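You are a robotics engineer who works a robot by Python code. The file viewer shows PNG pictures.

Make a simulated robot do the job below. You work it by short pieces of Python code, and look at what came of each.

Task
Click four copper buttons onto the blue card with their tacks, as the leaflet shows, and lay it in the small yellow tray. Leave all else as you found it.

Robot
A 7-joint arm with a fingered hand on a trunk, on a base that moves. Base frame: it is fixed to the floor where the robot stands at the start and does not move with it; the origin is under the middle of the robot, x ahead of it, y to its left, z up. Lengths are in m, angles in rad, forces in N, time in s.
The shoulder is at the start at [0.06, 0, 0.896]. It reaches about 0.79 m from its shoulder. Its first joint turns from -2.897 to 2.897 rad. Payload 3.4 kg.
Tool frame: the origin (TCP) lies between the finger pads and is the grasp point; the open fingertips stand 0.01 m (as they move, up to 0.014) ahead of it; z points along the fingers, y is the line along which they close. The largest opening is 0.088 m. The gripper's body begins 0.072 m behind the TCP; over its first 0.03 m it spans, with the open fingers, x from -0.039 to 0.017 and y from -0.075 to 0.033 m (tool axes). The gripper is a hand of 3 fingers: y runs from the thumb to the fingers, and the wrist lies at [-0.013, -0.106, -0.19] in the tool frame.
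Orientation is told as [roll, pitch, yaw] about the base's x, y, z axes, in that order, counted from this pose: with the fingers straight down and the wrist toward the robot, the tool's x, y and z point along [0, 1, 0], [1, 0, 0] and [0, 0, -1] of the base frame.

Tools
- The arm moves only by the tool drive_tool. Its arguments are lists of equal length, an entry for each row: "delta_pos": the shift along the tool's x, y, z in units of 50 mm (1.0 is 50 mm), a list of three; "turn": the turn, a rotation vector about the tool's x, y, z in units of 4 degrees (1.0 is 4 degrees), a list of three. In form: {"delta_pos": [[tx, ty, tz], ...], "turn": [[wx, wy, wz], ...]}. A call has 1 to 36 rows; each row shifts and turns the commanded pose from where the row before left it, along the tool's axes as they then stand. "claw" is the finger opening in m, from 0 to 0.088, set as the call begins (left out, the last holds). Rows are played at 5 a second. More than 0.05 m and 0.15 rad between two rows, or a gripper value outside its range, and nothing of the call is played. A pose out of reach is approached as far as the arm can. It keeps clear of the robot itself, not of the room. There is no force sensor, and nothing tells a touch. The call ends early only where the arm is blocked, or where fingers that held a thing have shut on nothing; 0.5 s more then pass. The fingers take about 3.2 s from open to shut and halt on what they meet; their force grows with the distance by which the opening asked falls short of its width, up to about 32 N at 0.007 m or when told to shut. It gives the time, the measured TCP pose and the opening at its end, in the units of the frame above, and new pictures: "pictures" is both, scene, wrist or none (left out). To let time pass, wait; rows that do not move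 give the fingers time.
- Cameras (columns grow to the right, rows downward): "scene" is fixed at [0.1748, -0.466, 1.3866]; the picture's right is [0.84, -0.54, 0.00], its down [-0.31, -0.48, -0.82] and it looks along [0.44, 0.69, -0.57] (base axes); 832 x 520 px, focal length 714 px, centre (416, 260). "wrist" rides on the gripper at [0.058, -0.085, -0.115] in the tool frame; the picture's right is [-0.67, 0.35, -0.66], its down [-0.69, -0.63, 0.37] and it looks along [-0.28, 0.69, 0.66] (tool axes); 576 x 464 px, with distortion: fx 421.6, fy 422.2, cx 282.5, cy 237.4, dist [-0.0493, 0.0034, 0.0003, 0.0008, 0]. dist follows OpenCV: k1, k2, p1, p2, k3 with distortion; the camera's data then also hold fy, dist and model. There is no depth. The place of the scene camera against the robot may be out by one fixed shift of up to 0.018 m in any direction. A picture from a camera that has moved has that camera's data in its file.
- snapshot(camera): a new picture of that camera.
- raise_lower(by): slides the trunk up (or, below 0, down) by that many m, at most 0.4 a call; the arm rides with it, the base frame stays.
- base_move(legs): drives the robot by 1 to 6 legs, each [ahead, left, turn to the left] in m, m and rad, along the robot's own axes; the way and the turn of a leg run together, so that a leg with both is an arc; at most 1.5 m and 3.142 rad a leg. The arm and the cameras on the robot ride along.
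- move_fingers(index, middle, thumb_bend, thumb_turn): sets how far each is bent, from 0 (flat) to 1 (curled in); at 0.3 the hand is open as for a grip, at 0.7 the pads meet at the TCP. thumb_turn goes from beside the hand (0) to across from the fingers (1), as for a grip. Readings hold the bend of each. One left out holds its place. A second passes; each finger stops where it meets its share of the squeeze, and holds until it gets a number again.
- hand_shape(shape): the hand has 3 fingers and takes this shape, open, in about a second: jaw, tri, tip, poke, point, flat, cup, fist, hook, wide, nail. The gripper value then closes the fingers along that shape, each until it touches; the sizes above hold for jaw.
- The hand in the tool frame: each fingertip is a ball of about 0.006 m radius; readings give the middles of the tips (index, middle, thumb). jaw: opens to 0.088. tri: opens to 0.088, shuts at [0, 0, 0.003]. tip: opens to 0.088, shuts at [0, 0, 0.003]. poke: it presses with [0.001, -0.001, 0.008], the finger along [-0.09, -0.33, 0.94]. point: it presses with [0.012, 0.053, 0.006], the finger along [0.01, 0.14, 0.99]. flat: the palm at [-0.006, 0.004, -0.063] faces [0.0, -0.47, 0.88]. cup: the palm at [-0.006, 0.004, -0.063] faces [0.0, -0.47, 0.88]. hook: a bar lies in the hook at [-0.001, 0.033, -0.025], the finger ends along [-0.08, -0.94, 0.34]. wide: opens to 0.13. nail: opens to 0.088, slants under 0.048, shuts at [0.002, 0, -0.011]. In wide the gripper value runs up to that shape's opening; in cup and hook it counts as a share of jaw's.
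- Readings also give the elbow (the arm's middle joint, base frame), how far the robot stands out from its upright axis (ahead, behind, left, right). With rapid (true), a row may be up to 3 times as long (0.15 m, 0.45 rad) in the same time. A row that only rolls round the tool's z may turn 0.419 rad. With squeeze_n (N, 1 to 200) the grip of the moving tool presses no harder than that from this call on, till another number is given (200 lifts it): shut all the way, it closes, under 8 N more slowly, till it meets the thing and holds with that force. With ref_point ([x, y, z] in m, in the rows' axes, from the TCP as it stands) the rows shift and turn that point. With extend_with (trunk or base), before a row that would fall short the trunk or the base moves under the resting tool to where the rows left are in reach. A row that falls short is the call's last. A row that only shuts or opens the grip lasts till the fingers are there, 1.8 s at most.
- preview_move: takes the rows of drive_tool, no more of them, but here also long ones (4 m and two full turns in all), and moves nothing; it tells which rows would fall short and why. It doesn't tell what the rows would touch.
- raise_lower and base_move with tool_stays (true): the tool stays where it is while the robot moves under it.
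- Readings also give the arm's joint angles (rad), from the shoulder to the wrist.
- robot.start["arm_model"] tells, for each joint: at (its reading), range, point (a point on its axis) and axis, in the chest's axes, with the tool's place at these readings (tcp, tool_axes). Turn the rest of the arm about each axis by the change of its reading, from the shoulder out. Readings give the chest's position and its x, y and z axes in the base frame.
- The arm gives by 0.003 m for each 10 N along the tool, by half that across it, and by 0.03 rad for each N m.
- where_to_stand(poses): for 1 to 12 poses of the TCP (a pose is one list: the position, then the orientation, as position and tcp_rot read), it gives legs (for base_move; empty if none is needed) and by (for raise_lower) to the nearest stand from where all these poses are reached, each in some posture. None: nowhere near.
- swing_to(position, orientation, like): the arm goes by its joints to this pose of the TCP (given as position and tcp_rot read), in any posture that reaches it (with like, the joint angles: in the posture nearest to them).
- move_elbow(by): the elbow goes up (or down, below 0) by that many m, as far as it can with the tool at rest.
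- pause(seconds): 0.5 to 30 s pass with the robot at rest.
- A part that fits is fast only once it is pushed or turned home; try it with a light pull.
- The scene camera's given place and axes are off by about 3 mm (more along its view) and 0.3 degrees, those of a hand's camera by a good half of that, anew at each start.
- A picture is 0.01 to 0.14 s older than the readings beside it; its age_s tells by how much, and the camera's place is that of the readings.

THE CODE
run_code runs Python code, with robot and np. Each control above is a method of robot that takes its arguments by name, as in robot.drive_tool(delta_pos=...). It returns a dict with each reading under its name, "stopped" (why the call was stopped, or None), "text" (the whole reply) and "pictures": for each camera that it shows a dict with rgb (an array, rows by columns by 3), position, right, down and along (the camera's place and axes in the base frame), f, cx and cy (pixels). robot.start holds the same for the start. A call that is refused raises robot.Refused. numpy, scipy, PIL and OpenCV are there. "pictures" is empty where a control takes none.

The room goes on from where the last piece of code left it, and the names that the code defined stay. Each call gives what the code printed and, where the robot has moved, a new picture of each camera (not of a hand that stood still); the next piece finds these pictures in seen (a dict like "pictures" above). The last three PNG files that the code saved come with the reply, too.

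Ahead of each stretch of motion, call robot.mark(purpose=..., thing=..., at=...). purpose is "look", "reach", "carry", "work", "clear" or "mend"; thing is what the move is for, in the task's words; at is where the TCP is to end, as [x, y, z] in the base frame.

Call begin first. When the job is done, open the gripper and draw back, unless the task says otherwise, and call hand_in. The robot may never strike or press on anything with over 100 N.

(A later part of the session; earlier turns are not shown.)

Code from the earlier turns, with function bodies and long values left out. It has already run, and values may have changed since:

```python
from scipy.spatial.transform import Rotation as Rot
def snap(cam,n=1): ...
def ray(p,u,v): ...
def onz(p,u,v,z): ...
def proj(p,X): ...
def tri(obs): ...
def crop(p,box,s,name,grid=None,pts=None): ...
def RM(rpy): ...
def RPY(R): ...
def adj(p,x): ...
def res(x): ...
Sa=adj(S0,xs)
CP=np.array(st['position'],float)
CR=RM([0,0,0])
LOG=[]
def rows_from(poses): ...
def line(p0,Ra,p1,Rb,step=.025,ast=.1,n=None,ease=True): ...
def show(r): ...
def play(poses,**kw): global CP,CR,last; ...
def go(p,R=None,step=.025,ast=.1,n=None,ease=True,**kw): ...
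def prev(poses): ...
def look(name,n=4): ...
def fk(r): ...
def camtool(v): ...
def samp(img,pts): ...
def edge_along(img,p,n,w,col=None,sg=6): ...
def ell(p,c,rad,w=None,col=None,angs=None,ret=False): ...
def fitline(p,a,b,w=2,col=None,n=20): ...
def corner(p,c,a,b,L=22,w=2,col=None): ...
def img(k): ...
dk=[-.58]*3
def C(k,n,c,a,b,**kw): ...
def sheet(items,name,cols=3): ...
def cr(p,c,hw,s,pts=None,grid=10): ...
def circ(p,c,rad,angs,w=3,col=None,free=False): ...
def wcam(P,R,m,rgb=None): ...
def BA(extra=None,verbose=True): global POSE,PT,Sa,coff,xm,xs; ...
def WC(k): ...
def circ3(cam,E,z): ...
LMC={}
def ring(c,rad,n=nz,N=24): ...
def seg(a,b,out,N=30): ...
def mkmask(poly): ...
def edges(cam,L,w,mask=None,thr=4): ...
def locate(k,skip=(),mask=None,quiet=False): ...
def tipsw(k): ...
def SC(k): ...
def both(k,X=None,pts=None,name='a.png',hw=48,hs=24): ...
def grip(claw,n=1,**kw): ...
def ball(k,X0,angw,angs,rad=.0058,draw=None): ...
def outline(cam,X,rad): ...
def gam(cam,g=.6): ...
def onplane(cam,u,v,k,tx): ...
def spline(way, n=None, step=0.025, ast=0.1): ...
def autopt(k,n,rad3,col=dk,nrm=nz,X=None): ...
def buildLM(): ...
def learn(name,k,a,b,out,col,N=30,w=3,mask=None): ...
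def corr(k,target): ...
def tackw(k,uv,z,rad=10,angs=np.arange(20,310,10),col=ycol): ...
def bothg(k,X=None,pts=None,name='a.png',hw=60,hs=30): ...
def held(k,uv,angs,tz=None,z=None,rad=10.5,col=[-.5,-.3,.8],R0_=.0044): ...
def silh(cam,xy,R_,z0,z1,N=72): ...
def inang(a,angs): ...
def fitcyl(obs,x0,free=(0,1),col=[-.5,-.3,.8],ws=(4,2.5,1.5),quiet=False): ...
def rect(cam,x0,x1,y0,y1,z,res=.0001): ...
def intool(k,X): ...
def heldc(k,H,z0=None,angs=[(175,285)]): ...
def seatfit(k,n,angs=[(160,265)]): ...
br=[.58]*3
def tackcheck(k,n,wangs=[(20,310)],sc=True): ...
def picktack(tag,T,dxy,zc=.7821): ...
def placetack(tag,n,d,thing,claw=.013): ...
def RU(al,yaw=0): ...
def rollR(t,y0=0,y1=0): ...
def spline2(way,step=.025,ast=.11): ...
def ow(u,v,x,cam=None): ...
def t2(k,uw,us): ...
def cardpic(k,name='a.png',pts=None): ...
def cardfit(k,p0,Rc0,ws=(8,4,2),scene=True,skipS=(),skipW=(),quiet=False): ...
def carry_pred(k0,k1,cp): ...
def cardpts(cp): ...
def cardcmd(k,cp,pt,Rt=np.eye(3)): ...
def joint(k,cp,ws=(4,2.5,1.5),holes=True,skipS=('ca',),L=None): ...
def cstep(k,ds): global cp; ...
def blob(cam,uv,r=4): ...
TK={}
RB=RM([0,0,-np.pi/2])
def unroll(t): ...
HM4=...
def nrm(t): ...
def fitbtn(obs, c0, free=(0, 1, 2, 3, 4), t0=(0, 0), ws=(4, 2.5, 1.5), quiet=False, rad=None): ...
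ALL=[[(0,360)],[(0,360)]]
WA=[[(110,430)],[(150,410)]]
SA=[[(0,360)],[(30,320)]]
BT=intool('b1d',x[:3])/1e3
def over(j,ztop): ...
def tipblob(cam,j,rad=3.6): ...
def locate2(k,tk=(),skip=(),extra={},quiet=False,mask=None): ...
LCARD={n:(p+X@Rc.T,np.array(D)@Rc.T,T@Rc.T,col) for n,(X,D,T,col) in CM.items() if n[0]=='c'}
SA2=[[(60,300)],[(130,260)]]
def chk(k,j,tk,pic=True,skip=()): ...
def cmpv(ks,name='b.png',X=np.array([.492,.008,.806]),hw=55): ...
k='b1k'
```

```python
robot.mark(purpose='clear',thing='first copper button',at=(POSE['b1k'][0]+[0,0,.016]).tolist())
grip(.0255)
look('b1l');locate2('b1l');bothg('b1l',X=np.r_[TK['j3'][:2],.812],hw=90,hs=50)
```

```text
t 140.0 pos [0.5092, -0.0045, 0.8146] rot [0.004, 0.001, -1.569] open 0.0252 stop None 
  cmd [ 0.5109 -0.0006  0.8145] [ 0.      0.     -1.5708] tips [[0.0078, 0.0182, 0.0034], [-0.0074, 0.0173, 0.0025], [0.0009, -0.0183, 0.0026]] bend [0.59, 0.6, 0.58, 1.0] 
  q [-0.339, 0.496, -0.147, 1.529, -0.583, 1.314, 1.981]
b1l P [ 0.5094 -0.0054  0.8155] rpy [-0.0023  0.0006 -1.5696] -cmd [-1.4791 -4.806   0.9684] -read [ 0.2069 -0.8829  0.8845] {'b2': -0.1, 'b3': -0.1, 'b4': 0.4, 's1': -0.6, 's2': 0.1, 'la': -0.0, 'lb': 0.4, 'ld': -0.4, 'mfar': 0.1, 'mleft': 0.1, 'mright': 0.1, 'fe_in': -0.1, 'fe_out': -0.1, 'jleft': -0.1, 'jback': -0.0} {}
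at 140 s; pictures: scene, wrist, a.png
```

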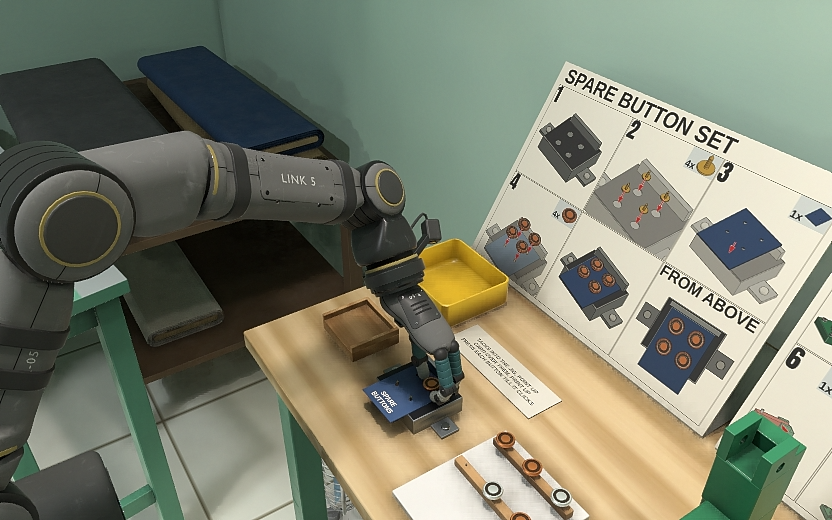

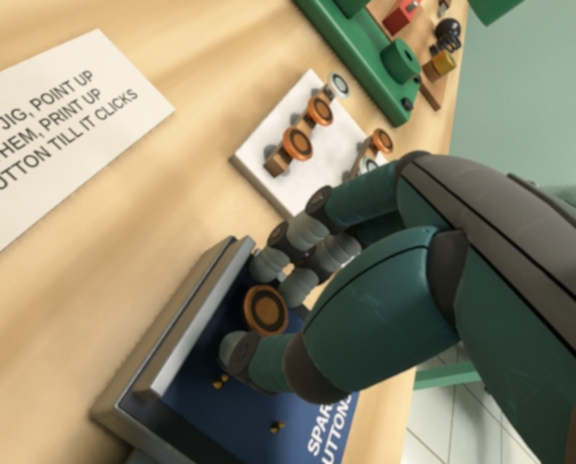

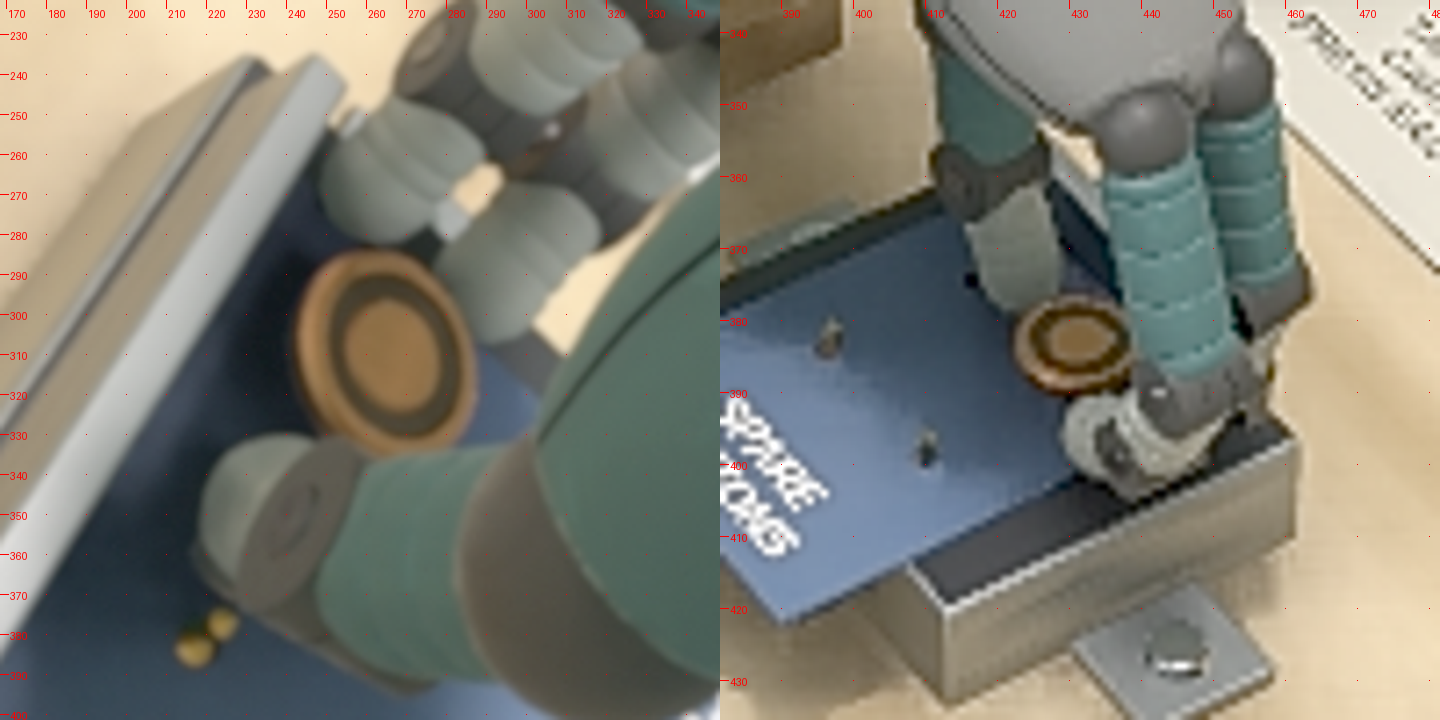

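```python
S={}
S['j3']=fitbtn([(WC('b1l'),ALL),(SC('b1l'),SA)],np.r_[TK['j3'][:2],.8153])
BN={'b2':np.array([.5322,-.1077,.8088]),'b3':np.array([.5320,-.1496,.8088]),'b4':np.array([.4820,-.1914,.8088])}
GT=np.array([-.0002,.0014,.0013])   # wanted place of the button's top centre in the tool
OFF=np.array([-.0009,-.0040,0.0])
def tobtn(b,name,k):
    t=BN[b]-RB@GT
    robot.mark(purpose='reach',thing=name,at=t.tolist())
    c=t-OFF+[0,0,.010]
    play(spline([(CP+[0,0,.014],RB,1.5),(CP+[0,-.012,.024],RB,1.2),(np.r_[c[0]-.002,c[1]+.02,.835],RB),(c,RB,2)]))
    return seebtn(b,k)
def seebtn(b,k):
    look(k);locate(k,skip=[b,'fe_in','fe_out','jleft','jback'],mask=HM4)
    x=fitbtn([(WC(k),WA)],BN[b],free=(0,1));print('  in tool',intool(k,x[:3]).round(2),'want',GT*1e3)
    bothg(k,X=BN[b],hw=70,hs=35);return x[:3]
x=tobtn('b2','second copper button','b2a')
cmpv(['c14','b2a'])
```

```text
btn c [508.55  -6.73 816.62] tilt deg [-0.4  1.4] r [5.03 7.85 5.   7.81] med 0.13 180
t 142.3 pos [0.5338, -0.1053, 0.8205] rot [0.004, 0.002, -1.569] open 0.0267 stop None 
  cmd [ 0.5333 -0.1023  0.8201] [ 0.      0.     -1.5708] tips [[0.0078, 0.0182, 0.0034], [-0.0087, 0.0196, 0.0037], [0.0001, -0.0181, 0.0016]] bend [0.59, 0.59, 0.58, 1.0] 
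  q [-0.157, 0.541, -0.218, 1.449, -0.576, 1.203, 1.765]
b2a P [ 0.5334 -0.1067  0.8214] rpy [ 0.0021  0.0008 -1.5702] -cmd [ 0.1216 -4.4112  1.2549] -read [-0.3784 -1.4112  0.8549] sd [0.06 0.11 0.27] n 89 med 0.11153169807443146 ['la', 'ld', 'mfar', 'mleft', 'mnear', 'mright', 's2']
btn c [ 531.81 -107.8   808.8 ] tilt deg [0. 0.] r [5.01 8.01] med 0.15 76
  in tool [-1.64  1.09 12.55] want [-0.2  1.4  1.3]
at 142 s; pictures: scene, wrist, a.png, b.png
```

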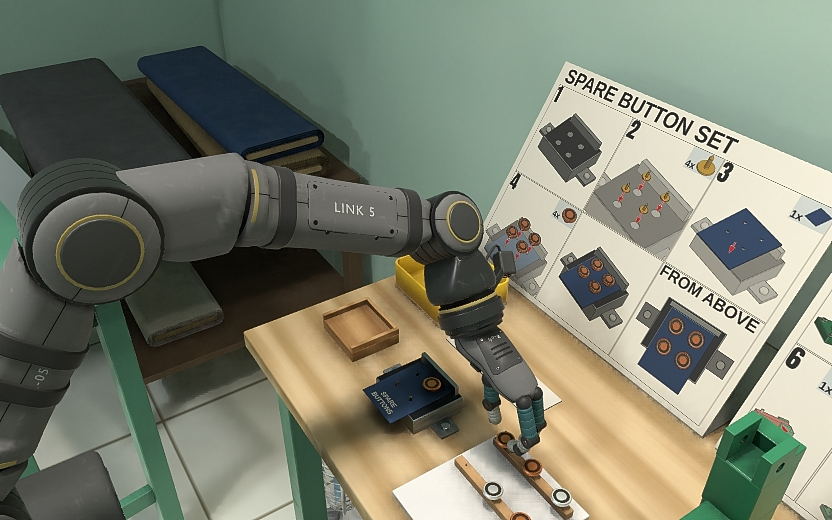

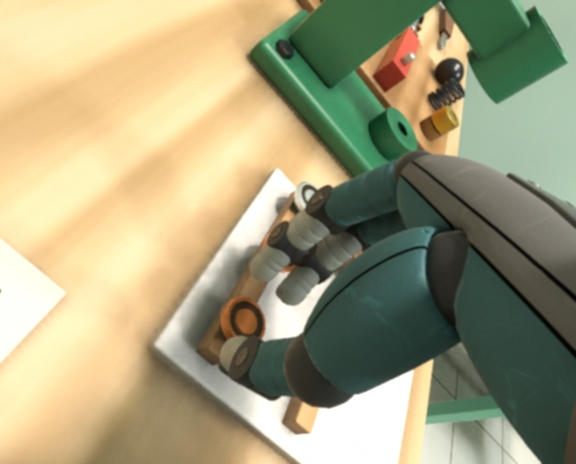

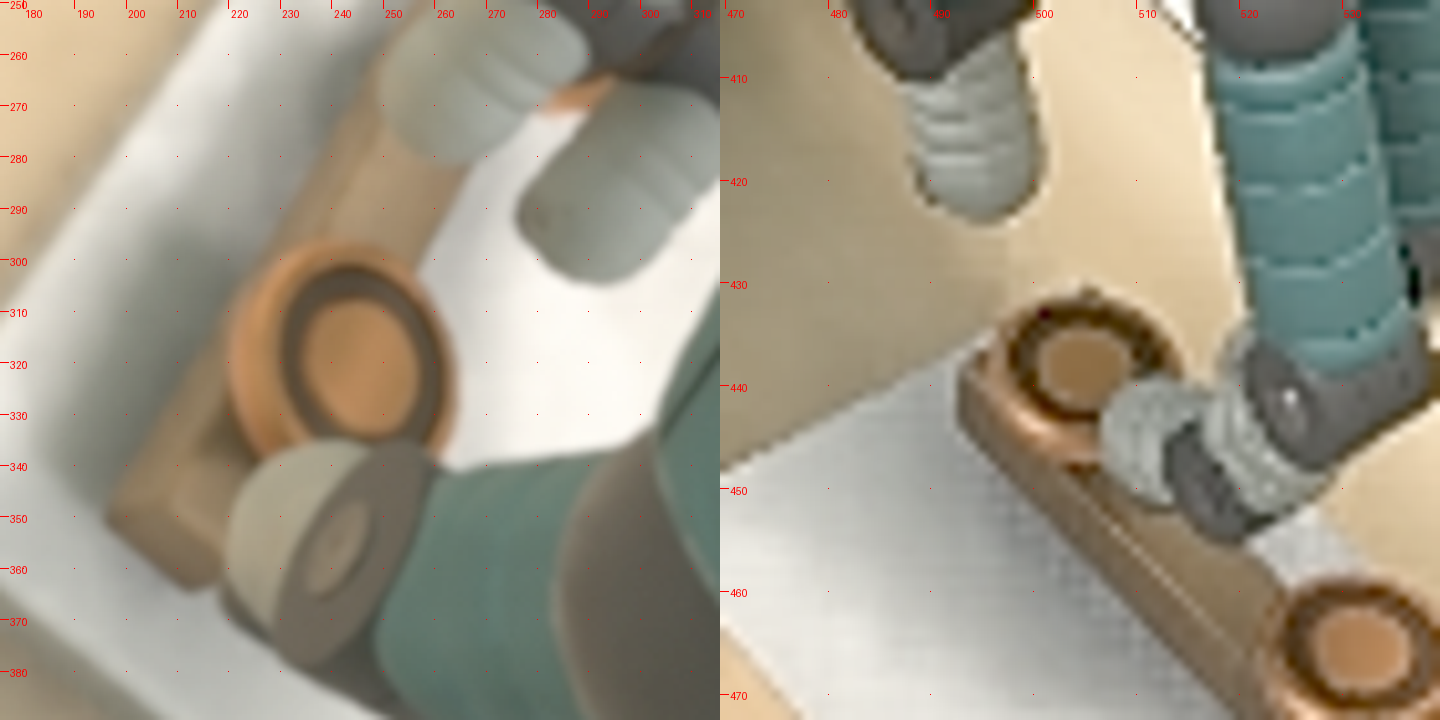

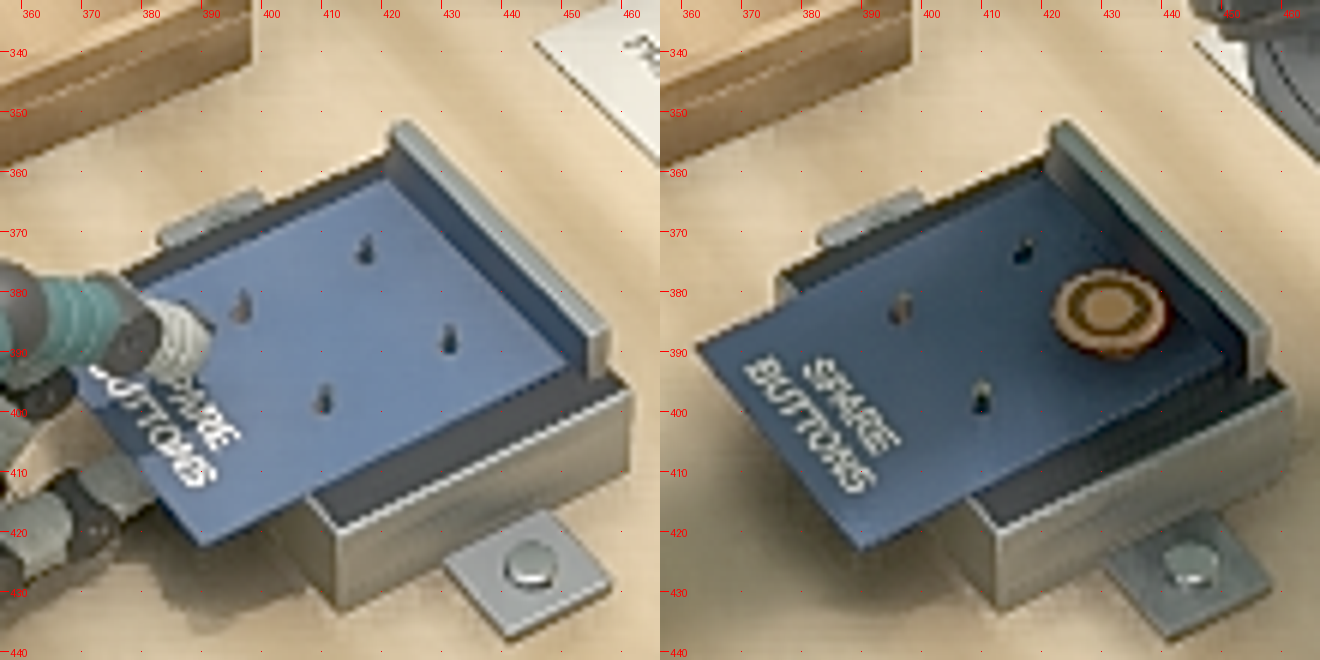

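```python
for k,A in [('b1h',SA2),('b1i',SA2),('b1j',SA2),('b1k',SA2),('b1l',SA2),('b2a',SA2),('b2a',ALL)]:
    y=fitbtn([(SC(k),A)],np.r_[TK['j3'][:2],.816],free=(0,1),quiet=True);print(k,proj(Sa,y[:3]).round(2),(y[:3]*1e3).round(2))
for k in ['b1h','b1i','b1j','b1k','b1l']:
    y=fitbtn([(WC(k),[[(150,400)],[(150,240),(350,380)]])],np.r_[TK['j3'][:2],.816],free=(0,1),quiet=True);print(k,(y[:3]*1e3).round(2))
def cardres(k):
    E=edges(SC(k),LCARD,2.5,None,3);nm=np.array([e[0] for e in E]);d=np.array([(e[2]-proj(Sa,e[1]))@e[3] for e in E])
    print(k,{str(n):[round(float(np.median(a)),2) for a in np.array_split(d[nm==n],3)] for n in dict.fromkeys(nm) if (nm==n).sum()>6})
for k in ['c14','b1a','b1g','b1i','b1l','b2a']: cardres(k)
sheet([cr(gam(WC(k)),proj(WC(k),TK[j]),20,11) for j in ['j1','j2'] for k in ['b1g','b1i','b1l']],'c.png')
```

```text
b1h [431.61 383.14] [508.5   -6.76 816.  ]
b1i [431.23 383.81] [507.56  -7.39 816.  ]
b1j [430.76 382.5 ] [508.26  -5.43 816.  ]
b1k [431.13 383.26] [507.94  -6.63 816.  ]
b1l [431.38 382.71] [508.65  -6.07 816.  ]
b2a [431.52 382.85] [508.67  -6.33 816.  ]
b2a [431.42 382.84] [508.58  -6.25 816.  ]
b1h [509.15  -7.07 816.  ]
b1i [508.81  -6.77 816.  ]
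b1j [506.8   -8.37 816.  ]
b1k [508.88  -7.37 816.  ]
b1l [508.24  -7.12 816.  ]
c14 {'ca': [-1.15, -0.26, 0.15], 'cb': [-0.18, -0.09, -0.11], 'cc': [0.3, 0.06, 0.08], 'cd': [0.19, 0.07, 0.05]}
b1a {'ca': [-0.63, 0.14, 0.2], 'cb': [2.09, 0.64, -1.32], 'cc': [-0.26, 0.08, 0.05], 'cd': [0.53, 0.02, 0.21]}
b1g {'ca': [-0.21, 0.16, 0.07], 'cb': [2.07, 0.32, 0.46], 'cc': [-0.06, -0.02, 0.05], 'cd': [0.13, 0.15, -0.12]}
b1i {'ca': [-0.39, 0.09, 0.11], 'cb': [1.85, -0.03, -1.74], 'cc': [-0.04, -0.13, -0.15], 'cd': [0.17, 0.29, 1.25]}
b1l {'ca': [0.32, 0.41, 0.17], 'cb': [2.04, -0.16, -0.58], 'cc': [-0.41, -0.15, -0.1], 'cd': [-0.18, -0.5, -0.61]}
b2a {'ca': [-0.27, 0.68, 0.94], 'cc': [-0.02, 0.05, 1.28], 'cd': [0.62, 0.23, 0.03]}
at 142 s; pictures: c.png
```

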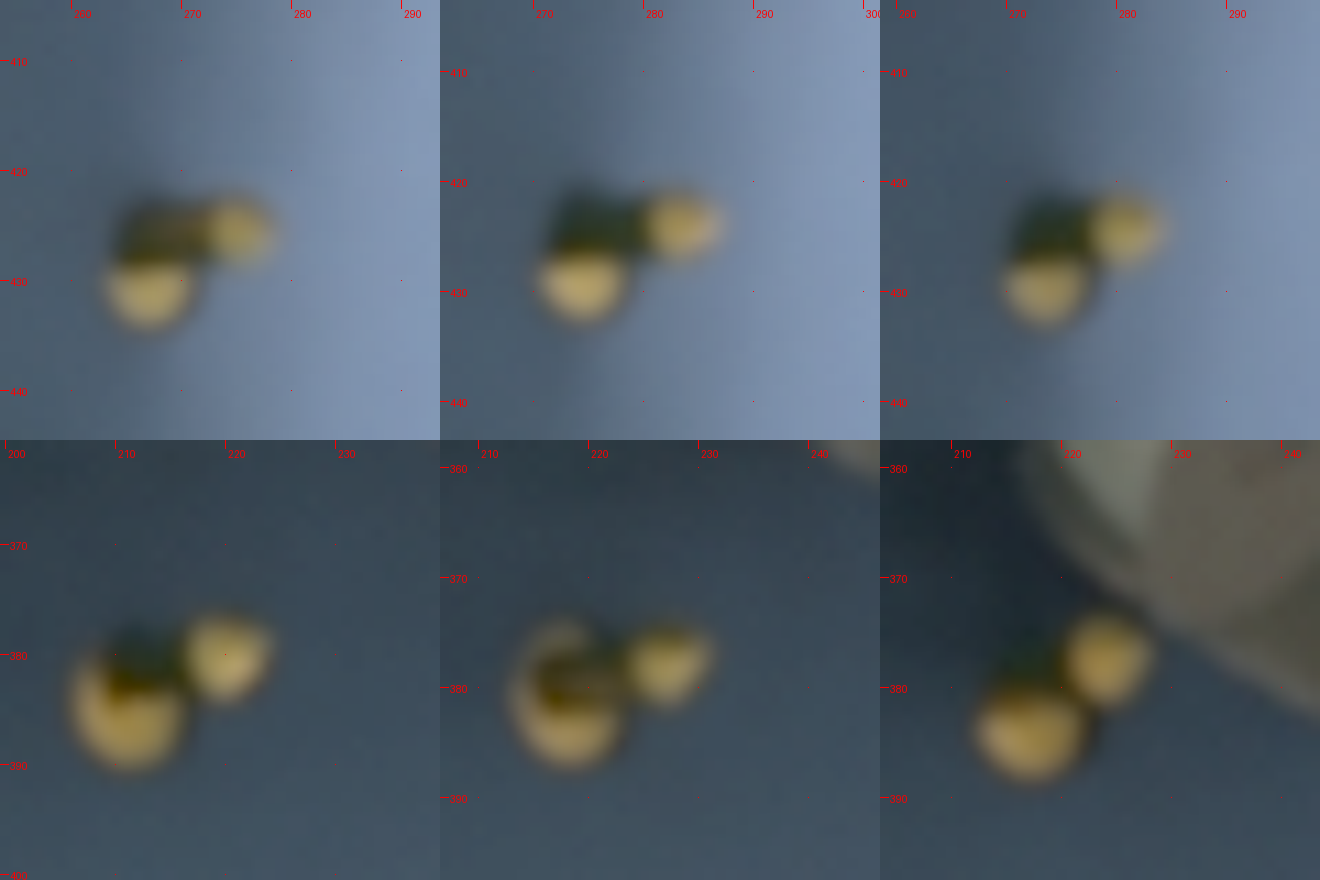

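```python
go(CP+[-.0014,.0002,-.0106],n=3)
x=seebtn('b2','b2b')
```

```text
t 143.4 pos [0.5324, -0.1064, 0.808] rot [0.004, 0.001, -1.569] open 0.0267 stop None 
  cmd [ 0.5319 -0.1021  0.8095] [ 0.      0.     -1.5708] tips [[0.0078, 0.0182, 0.0034], [-0.0087, 0.0196, 0.0037], [0.0001, -0.0181, 0.0016]] bend [0.59, 0.59, 0.58, 1.0] 
  q [-0.161, 0.55, -0.222, 1.477, -0.581, 1.173, 1.785]
b2b P [ 0.5315 -0.1067  0.8093] rpy [ 0.0009  0.0003 -1.5702] -cmd [-0.3878 -4.6115 -0.2257] -read [-0.8878 -0.3115  1.2743] sd [0.05 0.13 0.25] n 91 med 0.15593495919580058 ['la', 'ld', 'mfar', 'mleft', 'mnear', 'mright', 's2']
btn c [ 531.94 -107.74  808.8 ] tilt deg [0. 0.] r [5.02 7.89] med 0.18 75
  in tool [0.42 1.03 0.47] want [-0.2  1.4  1.3]
at 143 s; pictures: scene, wrist, a.png
```

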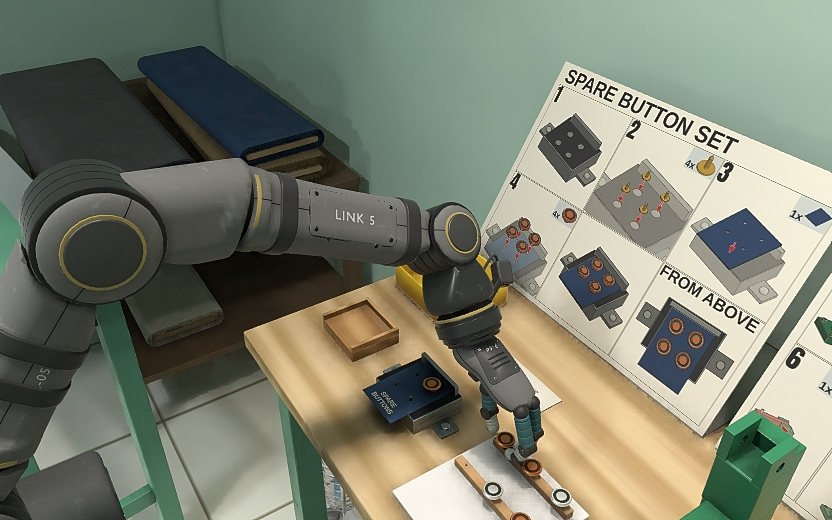

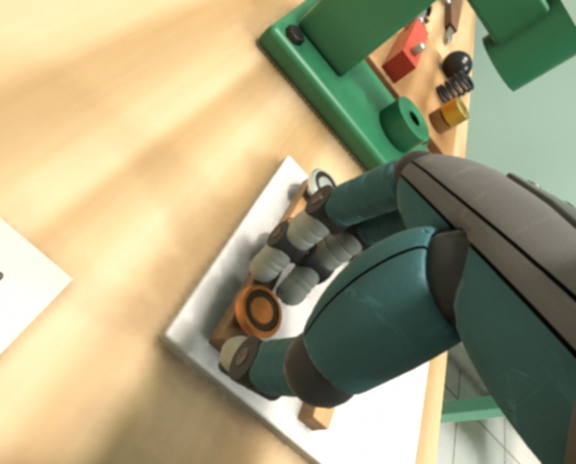

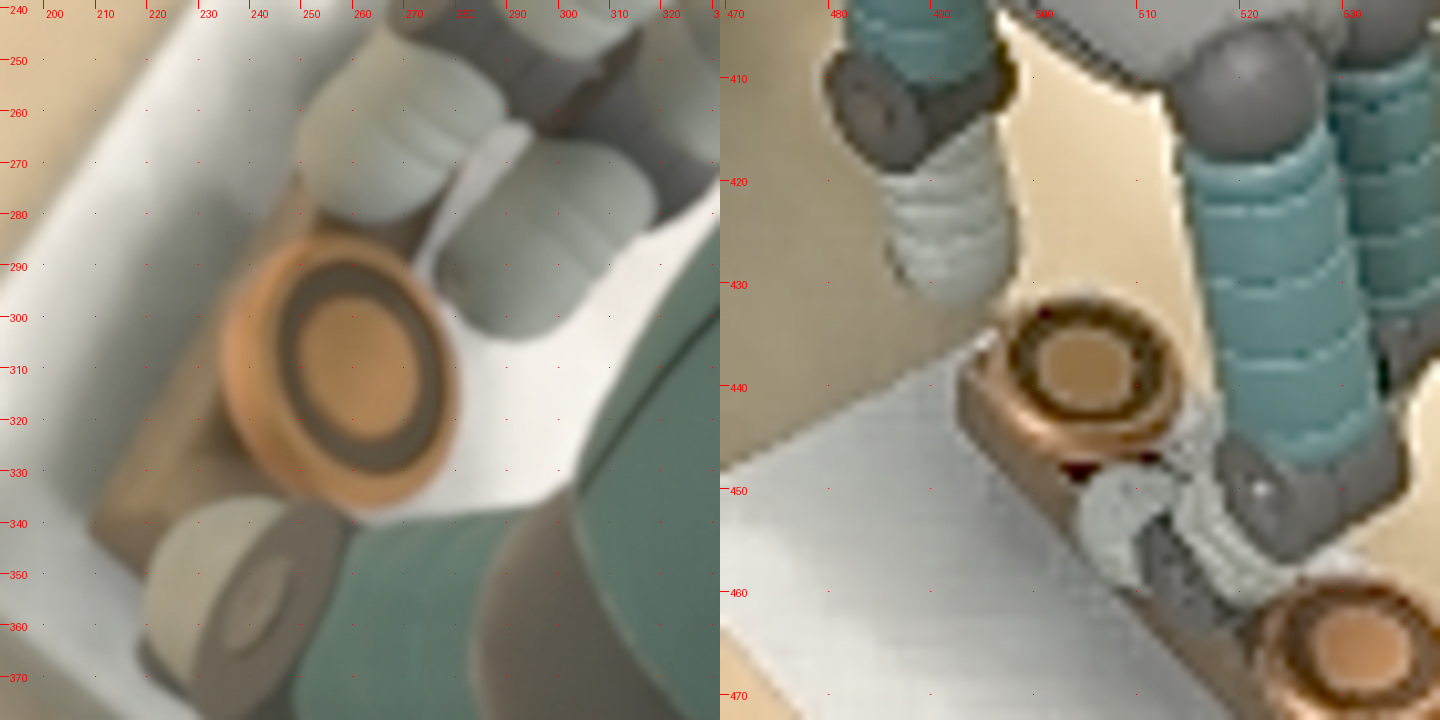

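```python
k='b2a'
crop(gam(WC(k)),(200,170,380,400),5,'a.png',grid=10,pts=proj(WC(k),tipsw(k)))
crop(gam(SC(k)),(470,375,555,470),11,'b.png',grid=5,pts=proj(Sa,tipsw(k)))
sheet([cr(gam(SC(k)),proj(Sa,np.array([.482,-.135,.809])),28,11,pts=proj(Sa,tipsw(k))) for k in ['b1a','b1b','b1c']],'c.png')
```

```text
at 143 s; pictures: a.png, b.png, c.png
```

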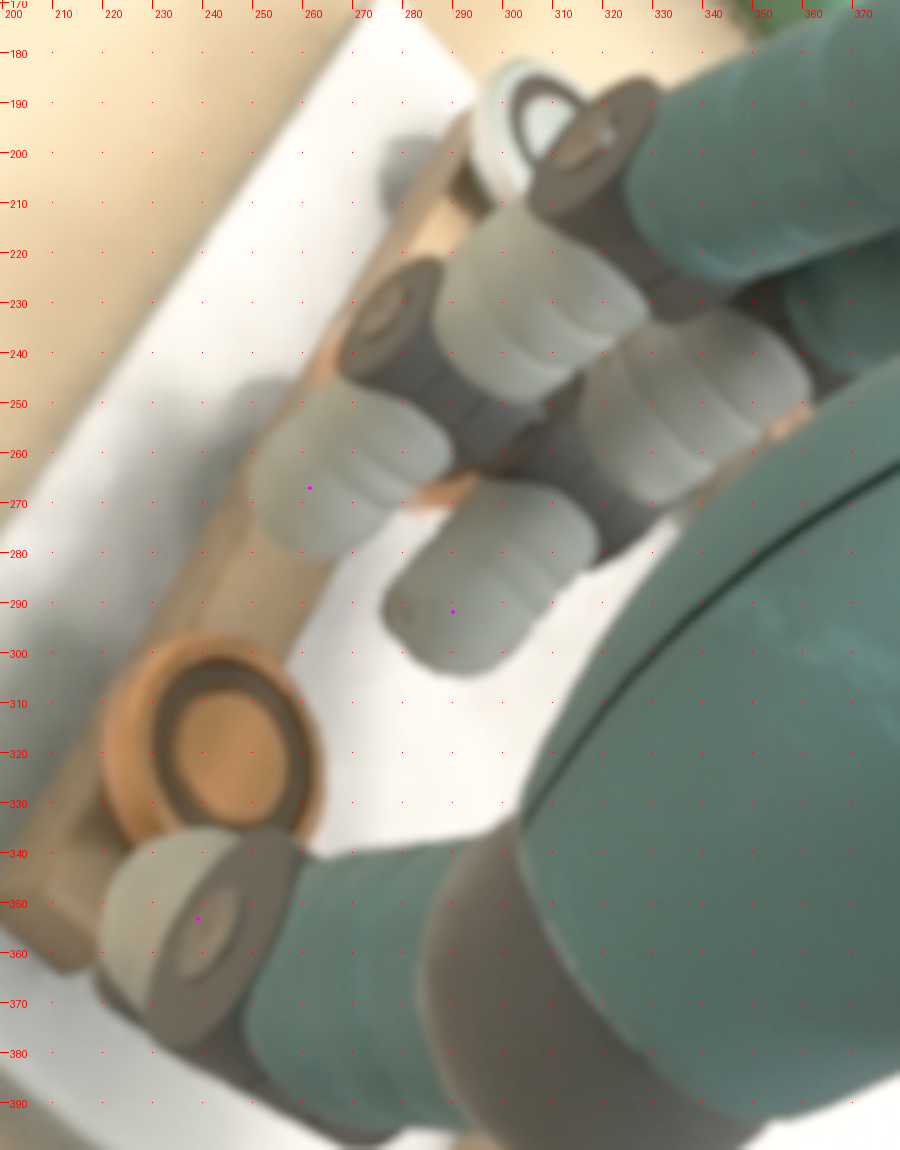

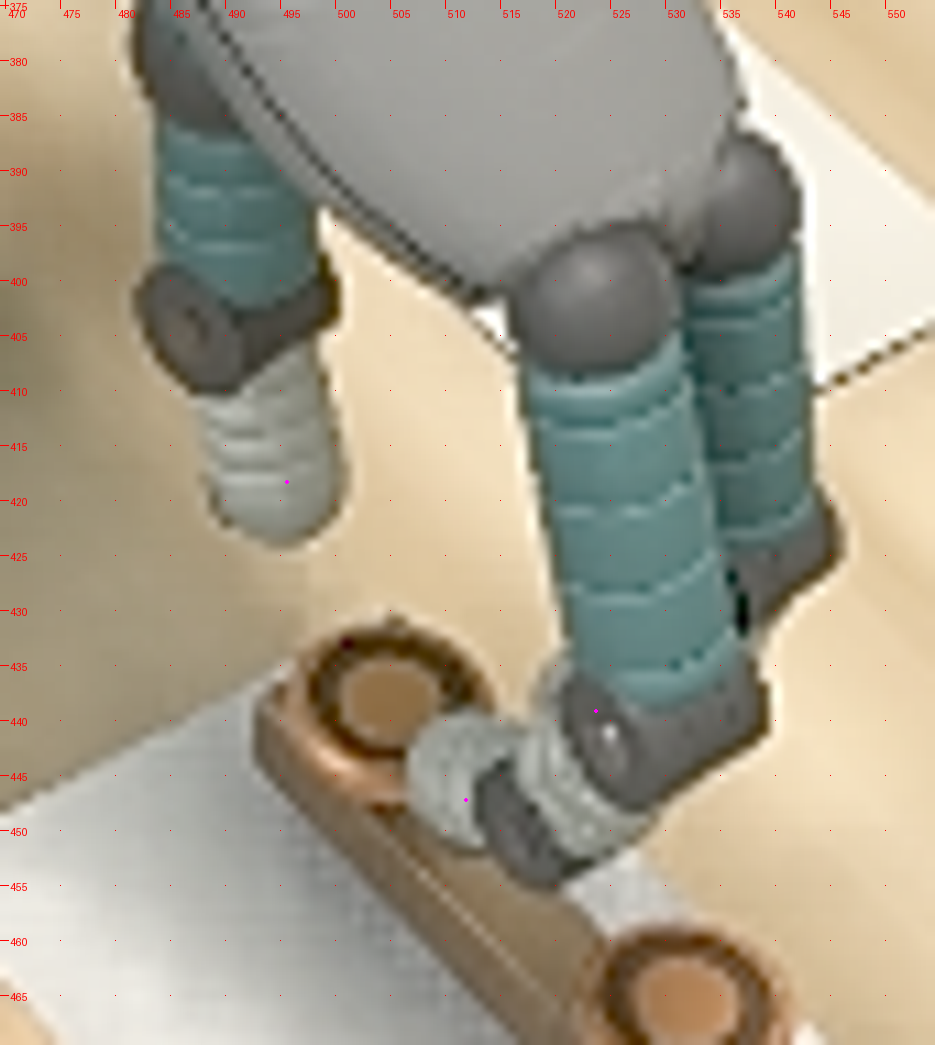

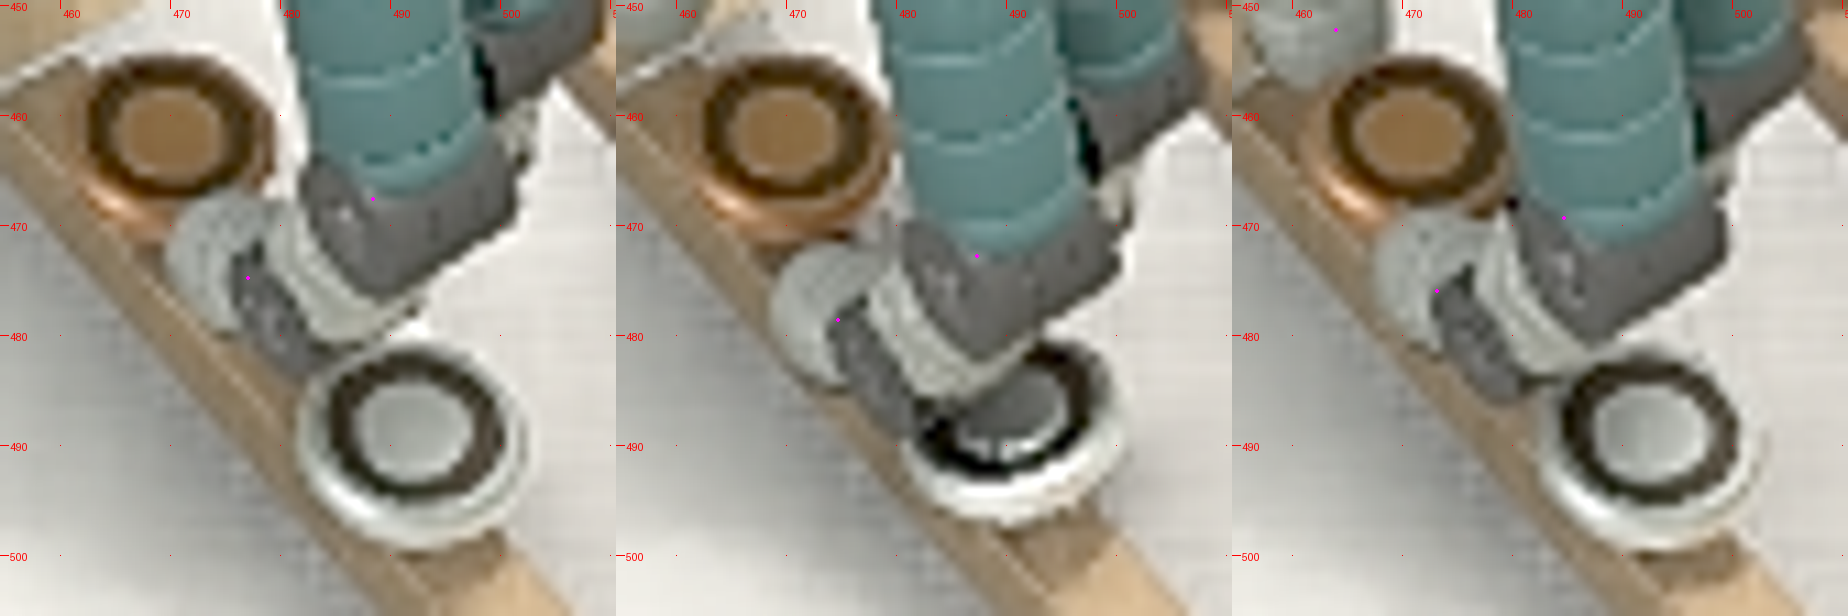

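```python
k='b2a';P_,R_=POSE[k]
def onx(cam,u,v,xt,k):
    P_,R_=POSE[k];o,d=ray(cam,u,v);o=R_.T@(o-P_);d=R_.T@d;return (o+d*(xt-o[0])/d[0])*1e3
for xt in (.013,.0145,.016): print('index DIP',onx(WC(k),276.5,233,xt,k).round(1),'PIP',onx(WC(k),317.5,198.5,xt+.0015,k).round(1))
for xt in (-.0135,-.015,-.0165): print('middle DIP',onx(SC(k),516.3,449.5,xt,k).round(1),'PIP',onx(SC(k),524.5,441.7,xt-.0015,k).round(1))
for xt in (.006,.0075,.009): print('thumb IP',onx(WC(k),241,356,xt,k).round(1),onx(SC(k),486.7,404.5,xt-.015,k).round(1))
ft=np.array([l[2]['fingertips'] for l in LOG[-16:]])*1e3;print(np.c_[[l[2]['opening'] for l in LOG[-16:]],ft.reshape(-1,9)])
```

```text
index DIP [13.  28.7 -5.4] PIP [ 14.5  34.4 -27.2]
index DIP [14.5 24.8 -9.1] PIP [ 16.   30.1 -30.3]
index DIP [ 16.   20.9 -12.9] PIP [ 17.5  25.9 -33.4]
middle DIP [-13.5  30.9  -7.2] PIP [-15.   41.8 -30.3]
middle DIP [-15.   32.3  -9.7] PIP [-16.5  43.3 -32.6]
middle DIP [-16.5  33.8 -12.1] PIP [-18.   44.7 -35. ]
thumb IP [  6.  -26.5 -12.5] [ -9.  -23.4 -19.5]
thumb IP [  7.5 -28.3 -15.5] [ -7.5 -25.1 -17.1]
thumb IP [  9.  -30.1 -18.5] [ -6.  -26.8 -14.8]
[[  0.0124   4.8     16.9      2.7     -8.5    -10.6    -25.2      1.7    -11.7      3.    ]
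 [  0.0124   4.8     16.9      2.7     -8.5    -10.6    -25.2      1.7    -11.7      3.    ]
 [  0.0275   7.1     20.3      3.1     -7.2     20.9      3.4      1.1    -19.6      1.9   ]
 [  0.0274   7.1     20.3      3.1     -7.7     19.2      3.       1.1    -19.6      1.9   ]
 [  0.0194   6.7     15.       3.3     -7.6     15.1      3.5      1.4    -12.5      1.9   ]
 [  0.0165   8.2     12.8      3.3     -7.4     13.9      3.1      1.2    -12.4      3.6   ]
 [  0.0161   8.2     12.8      3.3     -8.      13.1      2.4      1.2    -12.4      3.6   ]
 [  0.0161   8.2     12.8      3.3     -8.      13.1      2.4      1.2    -12.4      3.6   ]
 [  0.0161   8.2     12.8      3.3     -8.      13.1      2.4      1.2    -12.4      3.6   ]
 [  0.0145   6.2     11.8      3.5     -7.9     13.9      2.7     -0.5    -10.5      0.9   ]
 [  0.0145   6.2     11.8      3.5     -7.9     13.9      2.7     -0.8    -11.2      1.2   ]
 [  0.0142   6.2     11.8      3.5     -7.9     13.9      2.7      0.2    -10.9      2.3   ]
 [  0.0142   6.2     11.8      3.5     -8.2     13.4      2.4      2.2    -10.6      2.1   ]
 [  0.0252   7.8     18.2      3.4     -7.4     17.3      2.5      0.9    -18.3      2.6   ]
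 [  0.0267   7.8     18.2      3.4     -8.7     19.6      3.7      0.1    -18.1      1.6   ]
 [  0.0267   7.8     18.2      3.4     -8.7     19.6      3.7      0.1    -18.1      1.6   ]]
at 143 s; pictures: none, as the robot has not moved
```

```python
RB5=Rot.from_rotvec([-np.radians(5),0,0]).as_matrix()@RB
GT=np.array([-.0002,.0014,.0018])
t=x-RB5@GT;d=t-POSE['b2b'][0];print(d*1e3)
go(CP+d-[0,0,.0003],RB5,n=3)
x=seebtn('b2','b2c');print((tipsw('b2c')-x)*1e3)
```

```text
[0.6247 0.521  1.1968]
t 144.4 pos [0.5326, -0.1065, 0.8099] rot [0.001, -0.088, -1.57] open 0.0267 stop None 
  cmd [ 0.5325 -0.1016  0.8104] [ 0.     -0.0873 -1.5708] tips [[0.0078, 0.0182, 0.0034], [-0.0087, 0.0196, 0.0037], [0.0001, -0.0181, 0.0016]] bend [0.59, 0.59, 0.58, 1.0] 
  q [-0.215, 0.567, -0.246, 1.484, -0.656, 1.194, 1.852]
b2c P [ 0.5321 -0.1068  0.8103] rpy [ 0.0006 -0.089  -1.5699] -cmd [-0.4516 -5.1848 -0.1171] -read [-0.5269 -0.2638  0.3797] sd [0.08 0.15 0.25] n 80 med 0.11917667748341809 ['ld', 'mfar', 'mleft', 'mnear', 'mright', 's2']
btn c [ 532.  -107.7  808.8] tilt deg [0. 0.] r [4.99 7.87] med 0.15 75
  in tool [-0.08  0.8   1.56] want [-0.2  1.4  1.8]
[[  7.8968 -17.4885  -0.2835]
 [ -8.6016 -18.9259  -0.468 ]
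 [  0.1617  18.8201  -1.7236]]
at 144 s; pictures: scene, wrist, a.png
```

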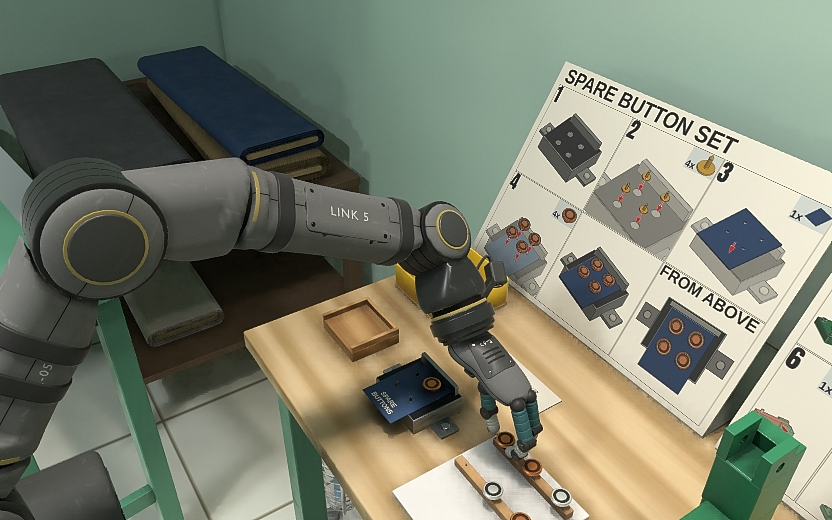

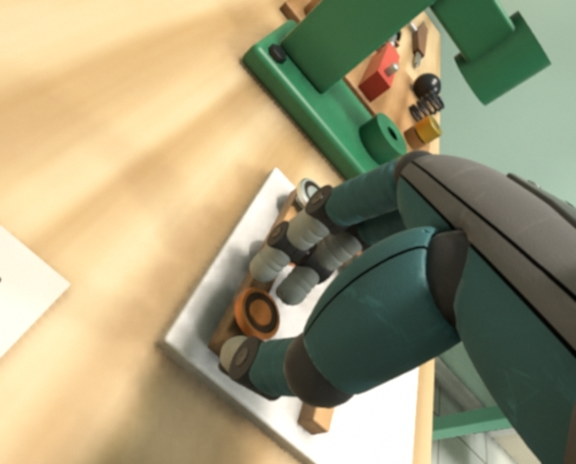

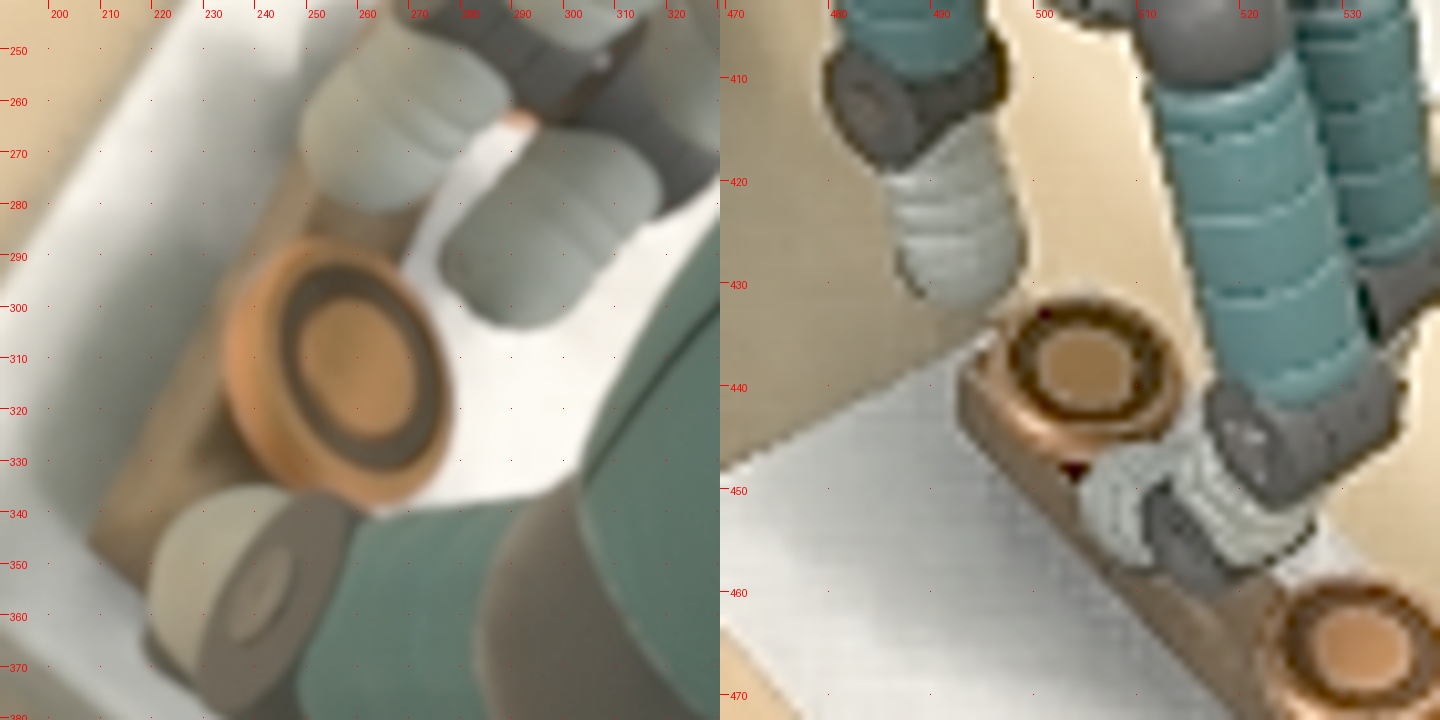

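```python
grip(0.0,squeeze_n=7)
def heldbtn(b,k):
    global BT
    look(k);locate(k,skip=[b,'fe_in','fe_out','jleft','jback'],mask=HM4)
    x=fitbtn([(WC(k),WA),(SC(k),SA)],BN[b]);BT=intool(k,x[:3])/1e3;print(BT*1e3);print((tipsw(k)-x[:3])*1e3)
    fitbtn([(WC(k),WA)],x[:3],free=(0,1,3,4))
    bothg(k,X=BN[b],hw=70,hs=35);return x
x=heldbtn('b2','b2d')
```

```text
t 145.7 pos [0.5327, -0.1062, 0.8099] rot [0.002, -0.091, -1.569] open 0.0165 stop None 
  cmd [ 0.5325 -0.1016  0.8104] [ 0.     -0.0873 -1.5708] tips [[0.0067, 0.0131, 0.0025], [-0.0082, 0.0137, 0.003], [0.0005, -0.0138, 0.0027]] bend [0.64, 0.63, 0.62, 1.0] 
  q [-0.216, 0.567, -0.246, 1.482, -0.656, 1.196, 1.852]
b2d P [ 0.5321 -0.1065  0.8102] rpy [ 0.0005 -0.0911 -1.5692] -cmd [-0.3752 -4.9125 -0.2098] -read [-0.5504 -0.2916  0.287 ] sd [0.08 0.15 0.25] n 81 med 0.10672264229586914 ['ld', 'mfar', 'mleft', 'mnear', 'mright', 's2']
btn c [ 531.19 -107.36  809.08] tilt deg [-0.3 -3.3] r [4.95 7.91 5.13 8.28] med 0.16 159
[-0.9617  0.7655  1.1807]
[[  7.6828 -12.3904  -0.1877]
 [ -7.2159 -13.0586  -0.6383]
 [  1.4388  14.3693  -2.8376]]
btn c [ 531.18 -107.43  809.08] tilt deg [ 0.4 -2.9] r [4.93 7.9 ] med 0.11 74
at 146 s; pictures: scene, wrist, a.png
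```

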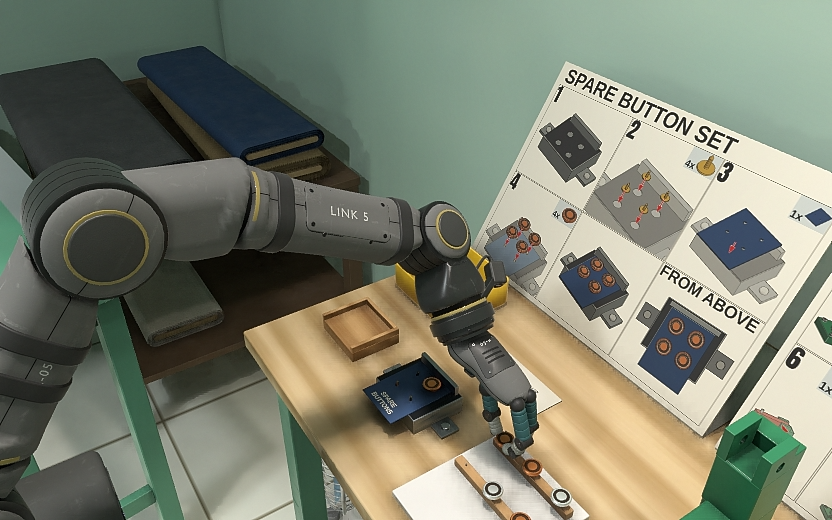

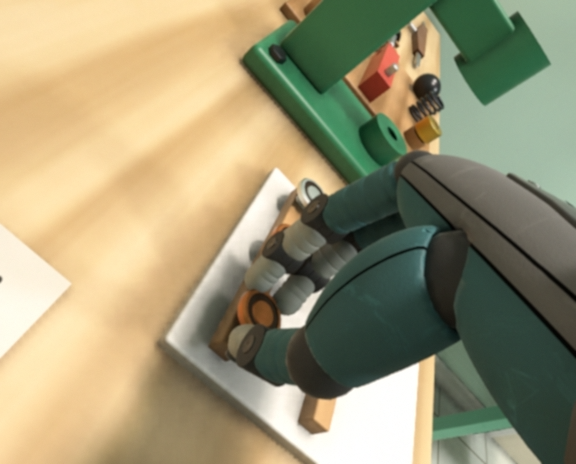

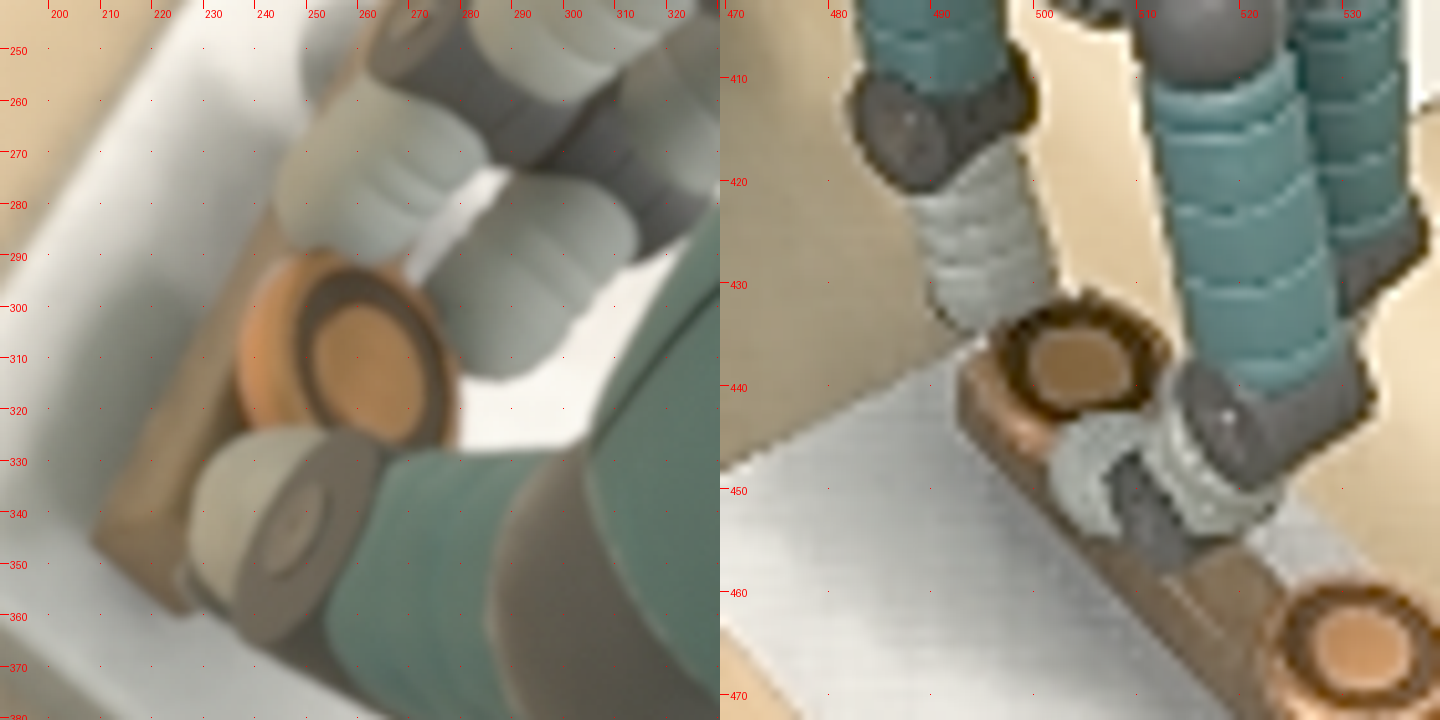

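```python
for j in ['j1','j2']:
    p=onz(WC('b1l'),*tipblob(WC('b1l'),j),.8108);print(j,(p-TK[j])*1e3,(p-PT[j])*1e3);TK[j]=p
LMC.pop('b2')
OFF=np.array([-.0007,-.0044,.0003])
def totack(j,name,R,zt=.8265):
    robot.mark(purpose='carry',thing=name,at=(np.r_[TK[j][:2],.816]-R@BT).tolist())
    c=np.r_[TK[j][:2],zt]-R@BT-OFF
    play(spline([(CP+[0,0,.014],CR,2),(CP+[0,.018,.028],R,1.5),(c+[0,-.014,.011],R),(c,R,2)]),claw=0.0,squeeze_n=10)
R2=Rot.from_rotvec([0,np.radians(2.5),0]).as_matrix()@RB5
totack('j2','second copper button',R2)
x,x1=chk('b2e','j2',[])
```

```text
j1 [-0.7763 -0.0776 -0.0294] [-0.1913  0.1692  6.8706]
j2 [ 0.0859 -0.1024 -0.0212] [-0.2241  0.1978  6.8788]
t 148.5 pos [0.5084, 0.0214, 0.8265] rot [-0.04, -0.089, -1.564] open 0.0151 stop None 
  cmd [0.5105 0.0268 0.8273] [-0.0438 -0.0872 -1.567 ] tips [[0.0072, 0.0125, 0.0027], [-0.0059, 0.0117, 0.0029], [0.0001, -0.0121, 0.0016]] bend [0.65, 0.65, 0.63, 1.0] 
  q [-0.407, 0.562, -0.131, 1.421, -0.623, 1.464, 2.005]
b2e P [0.5089 0.0209 0.8273] rpy [-0.0439 -0.0883 -1.5654] -cmd [-1.6832 -5.8932  0.0527] -read [ 0.4504 -0.5412  0.8192] {'b3': 0.1, 'b4': 0.7, 's1': 0.2, 's2': 0.3, 'la': 0.0, 'lb': 0.3, 'ld': -0.5, 'mfar': 0.1, 'mleft': -0.0, 'mright': 0.0, 'fe_in': -0.3, 'fe_out': -0.0, 'jleft': -0.1, 'jback': -0.1} {}
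btn c [506.66  19.51 824.4 ] tilt deg [  4.4 -18.1] r [5.15 7.84 5.09 8.08] med 0.13 115
  both: tool [-2.06  1.08  3.12] vs tack [-2.16 -1.98 13.6 ]
btn c [507.81  20.98 826.25] tilt deg [  4.8 -17.2] r [4.91 7.53] med 0.12 70
  wrist: tool [-0.99 -0.22  1.09] vs tack [-1.01 -0.51 15.45] px [262.5  315.11]
at 149 s; pictures: scene, wrist, a.png
```

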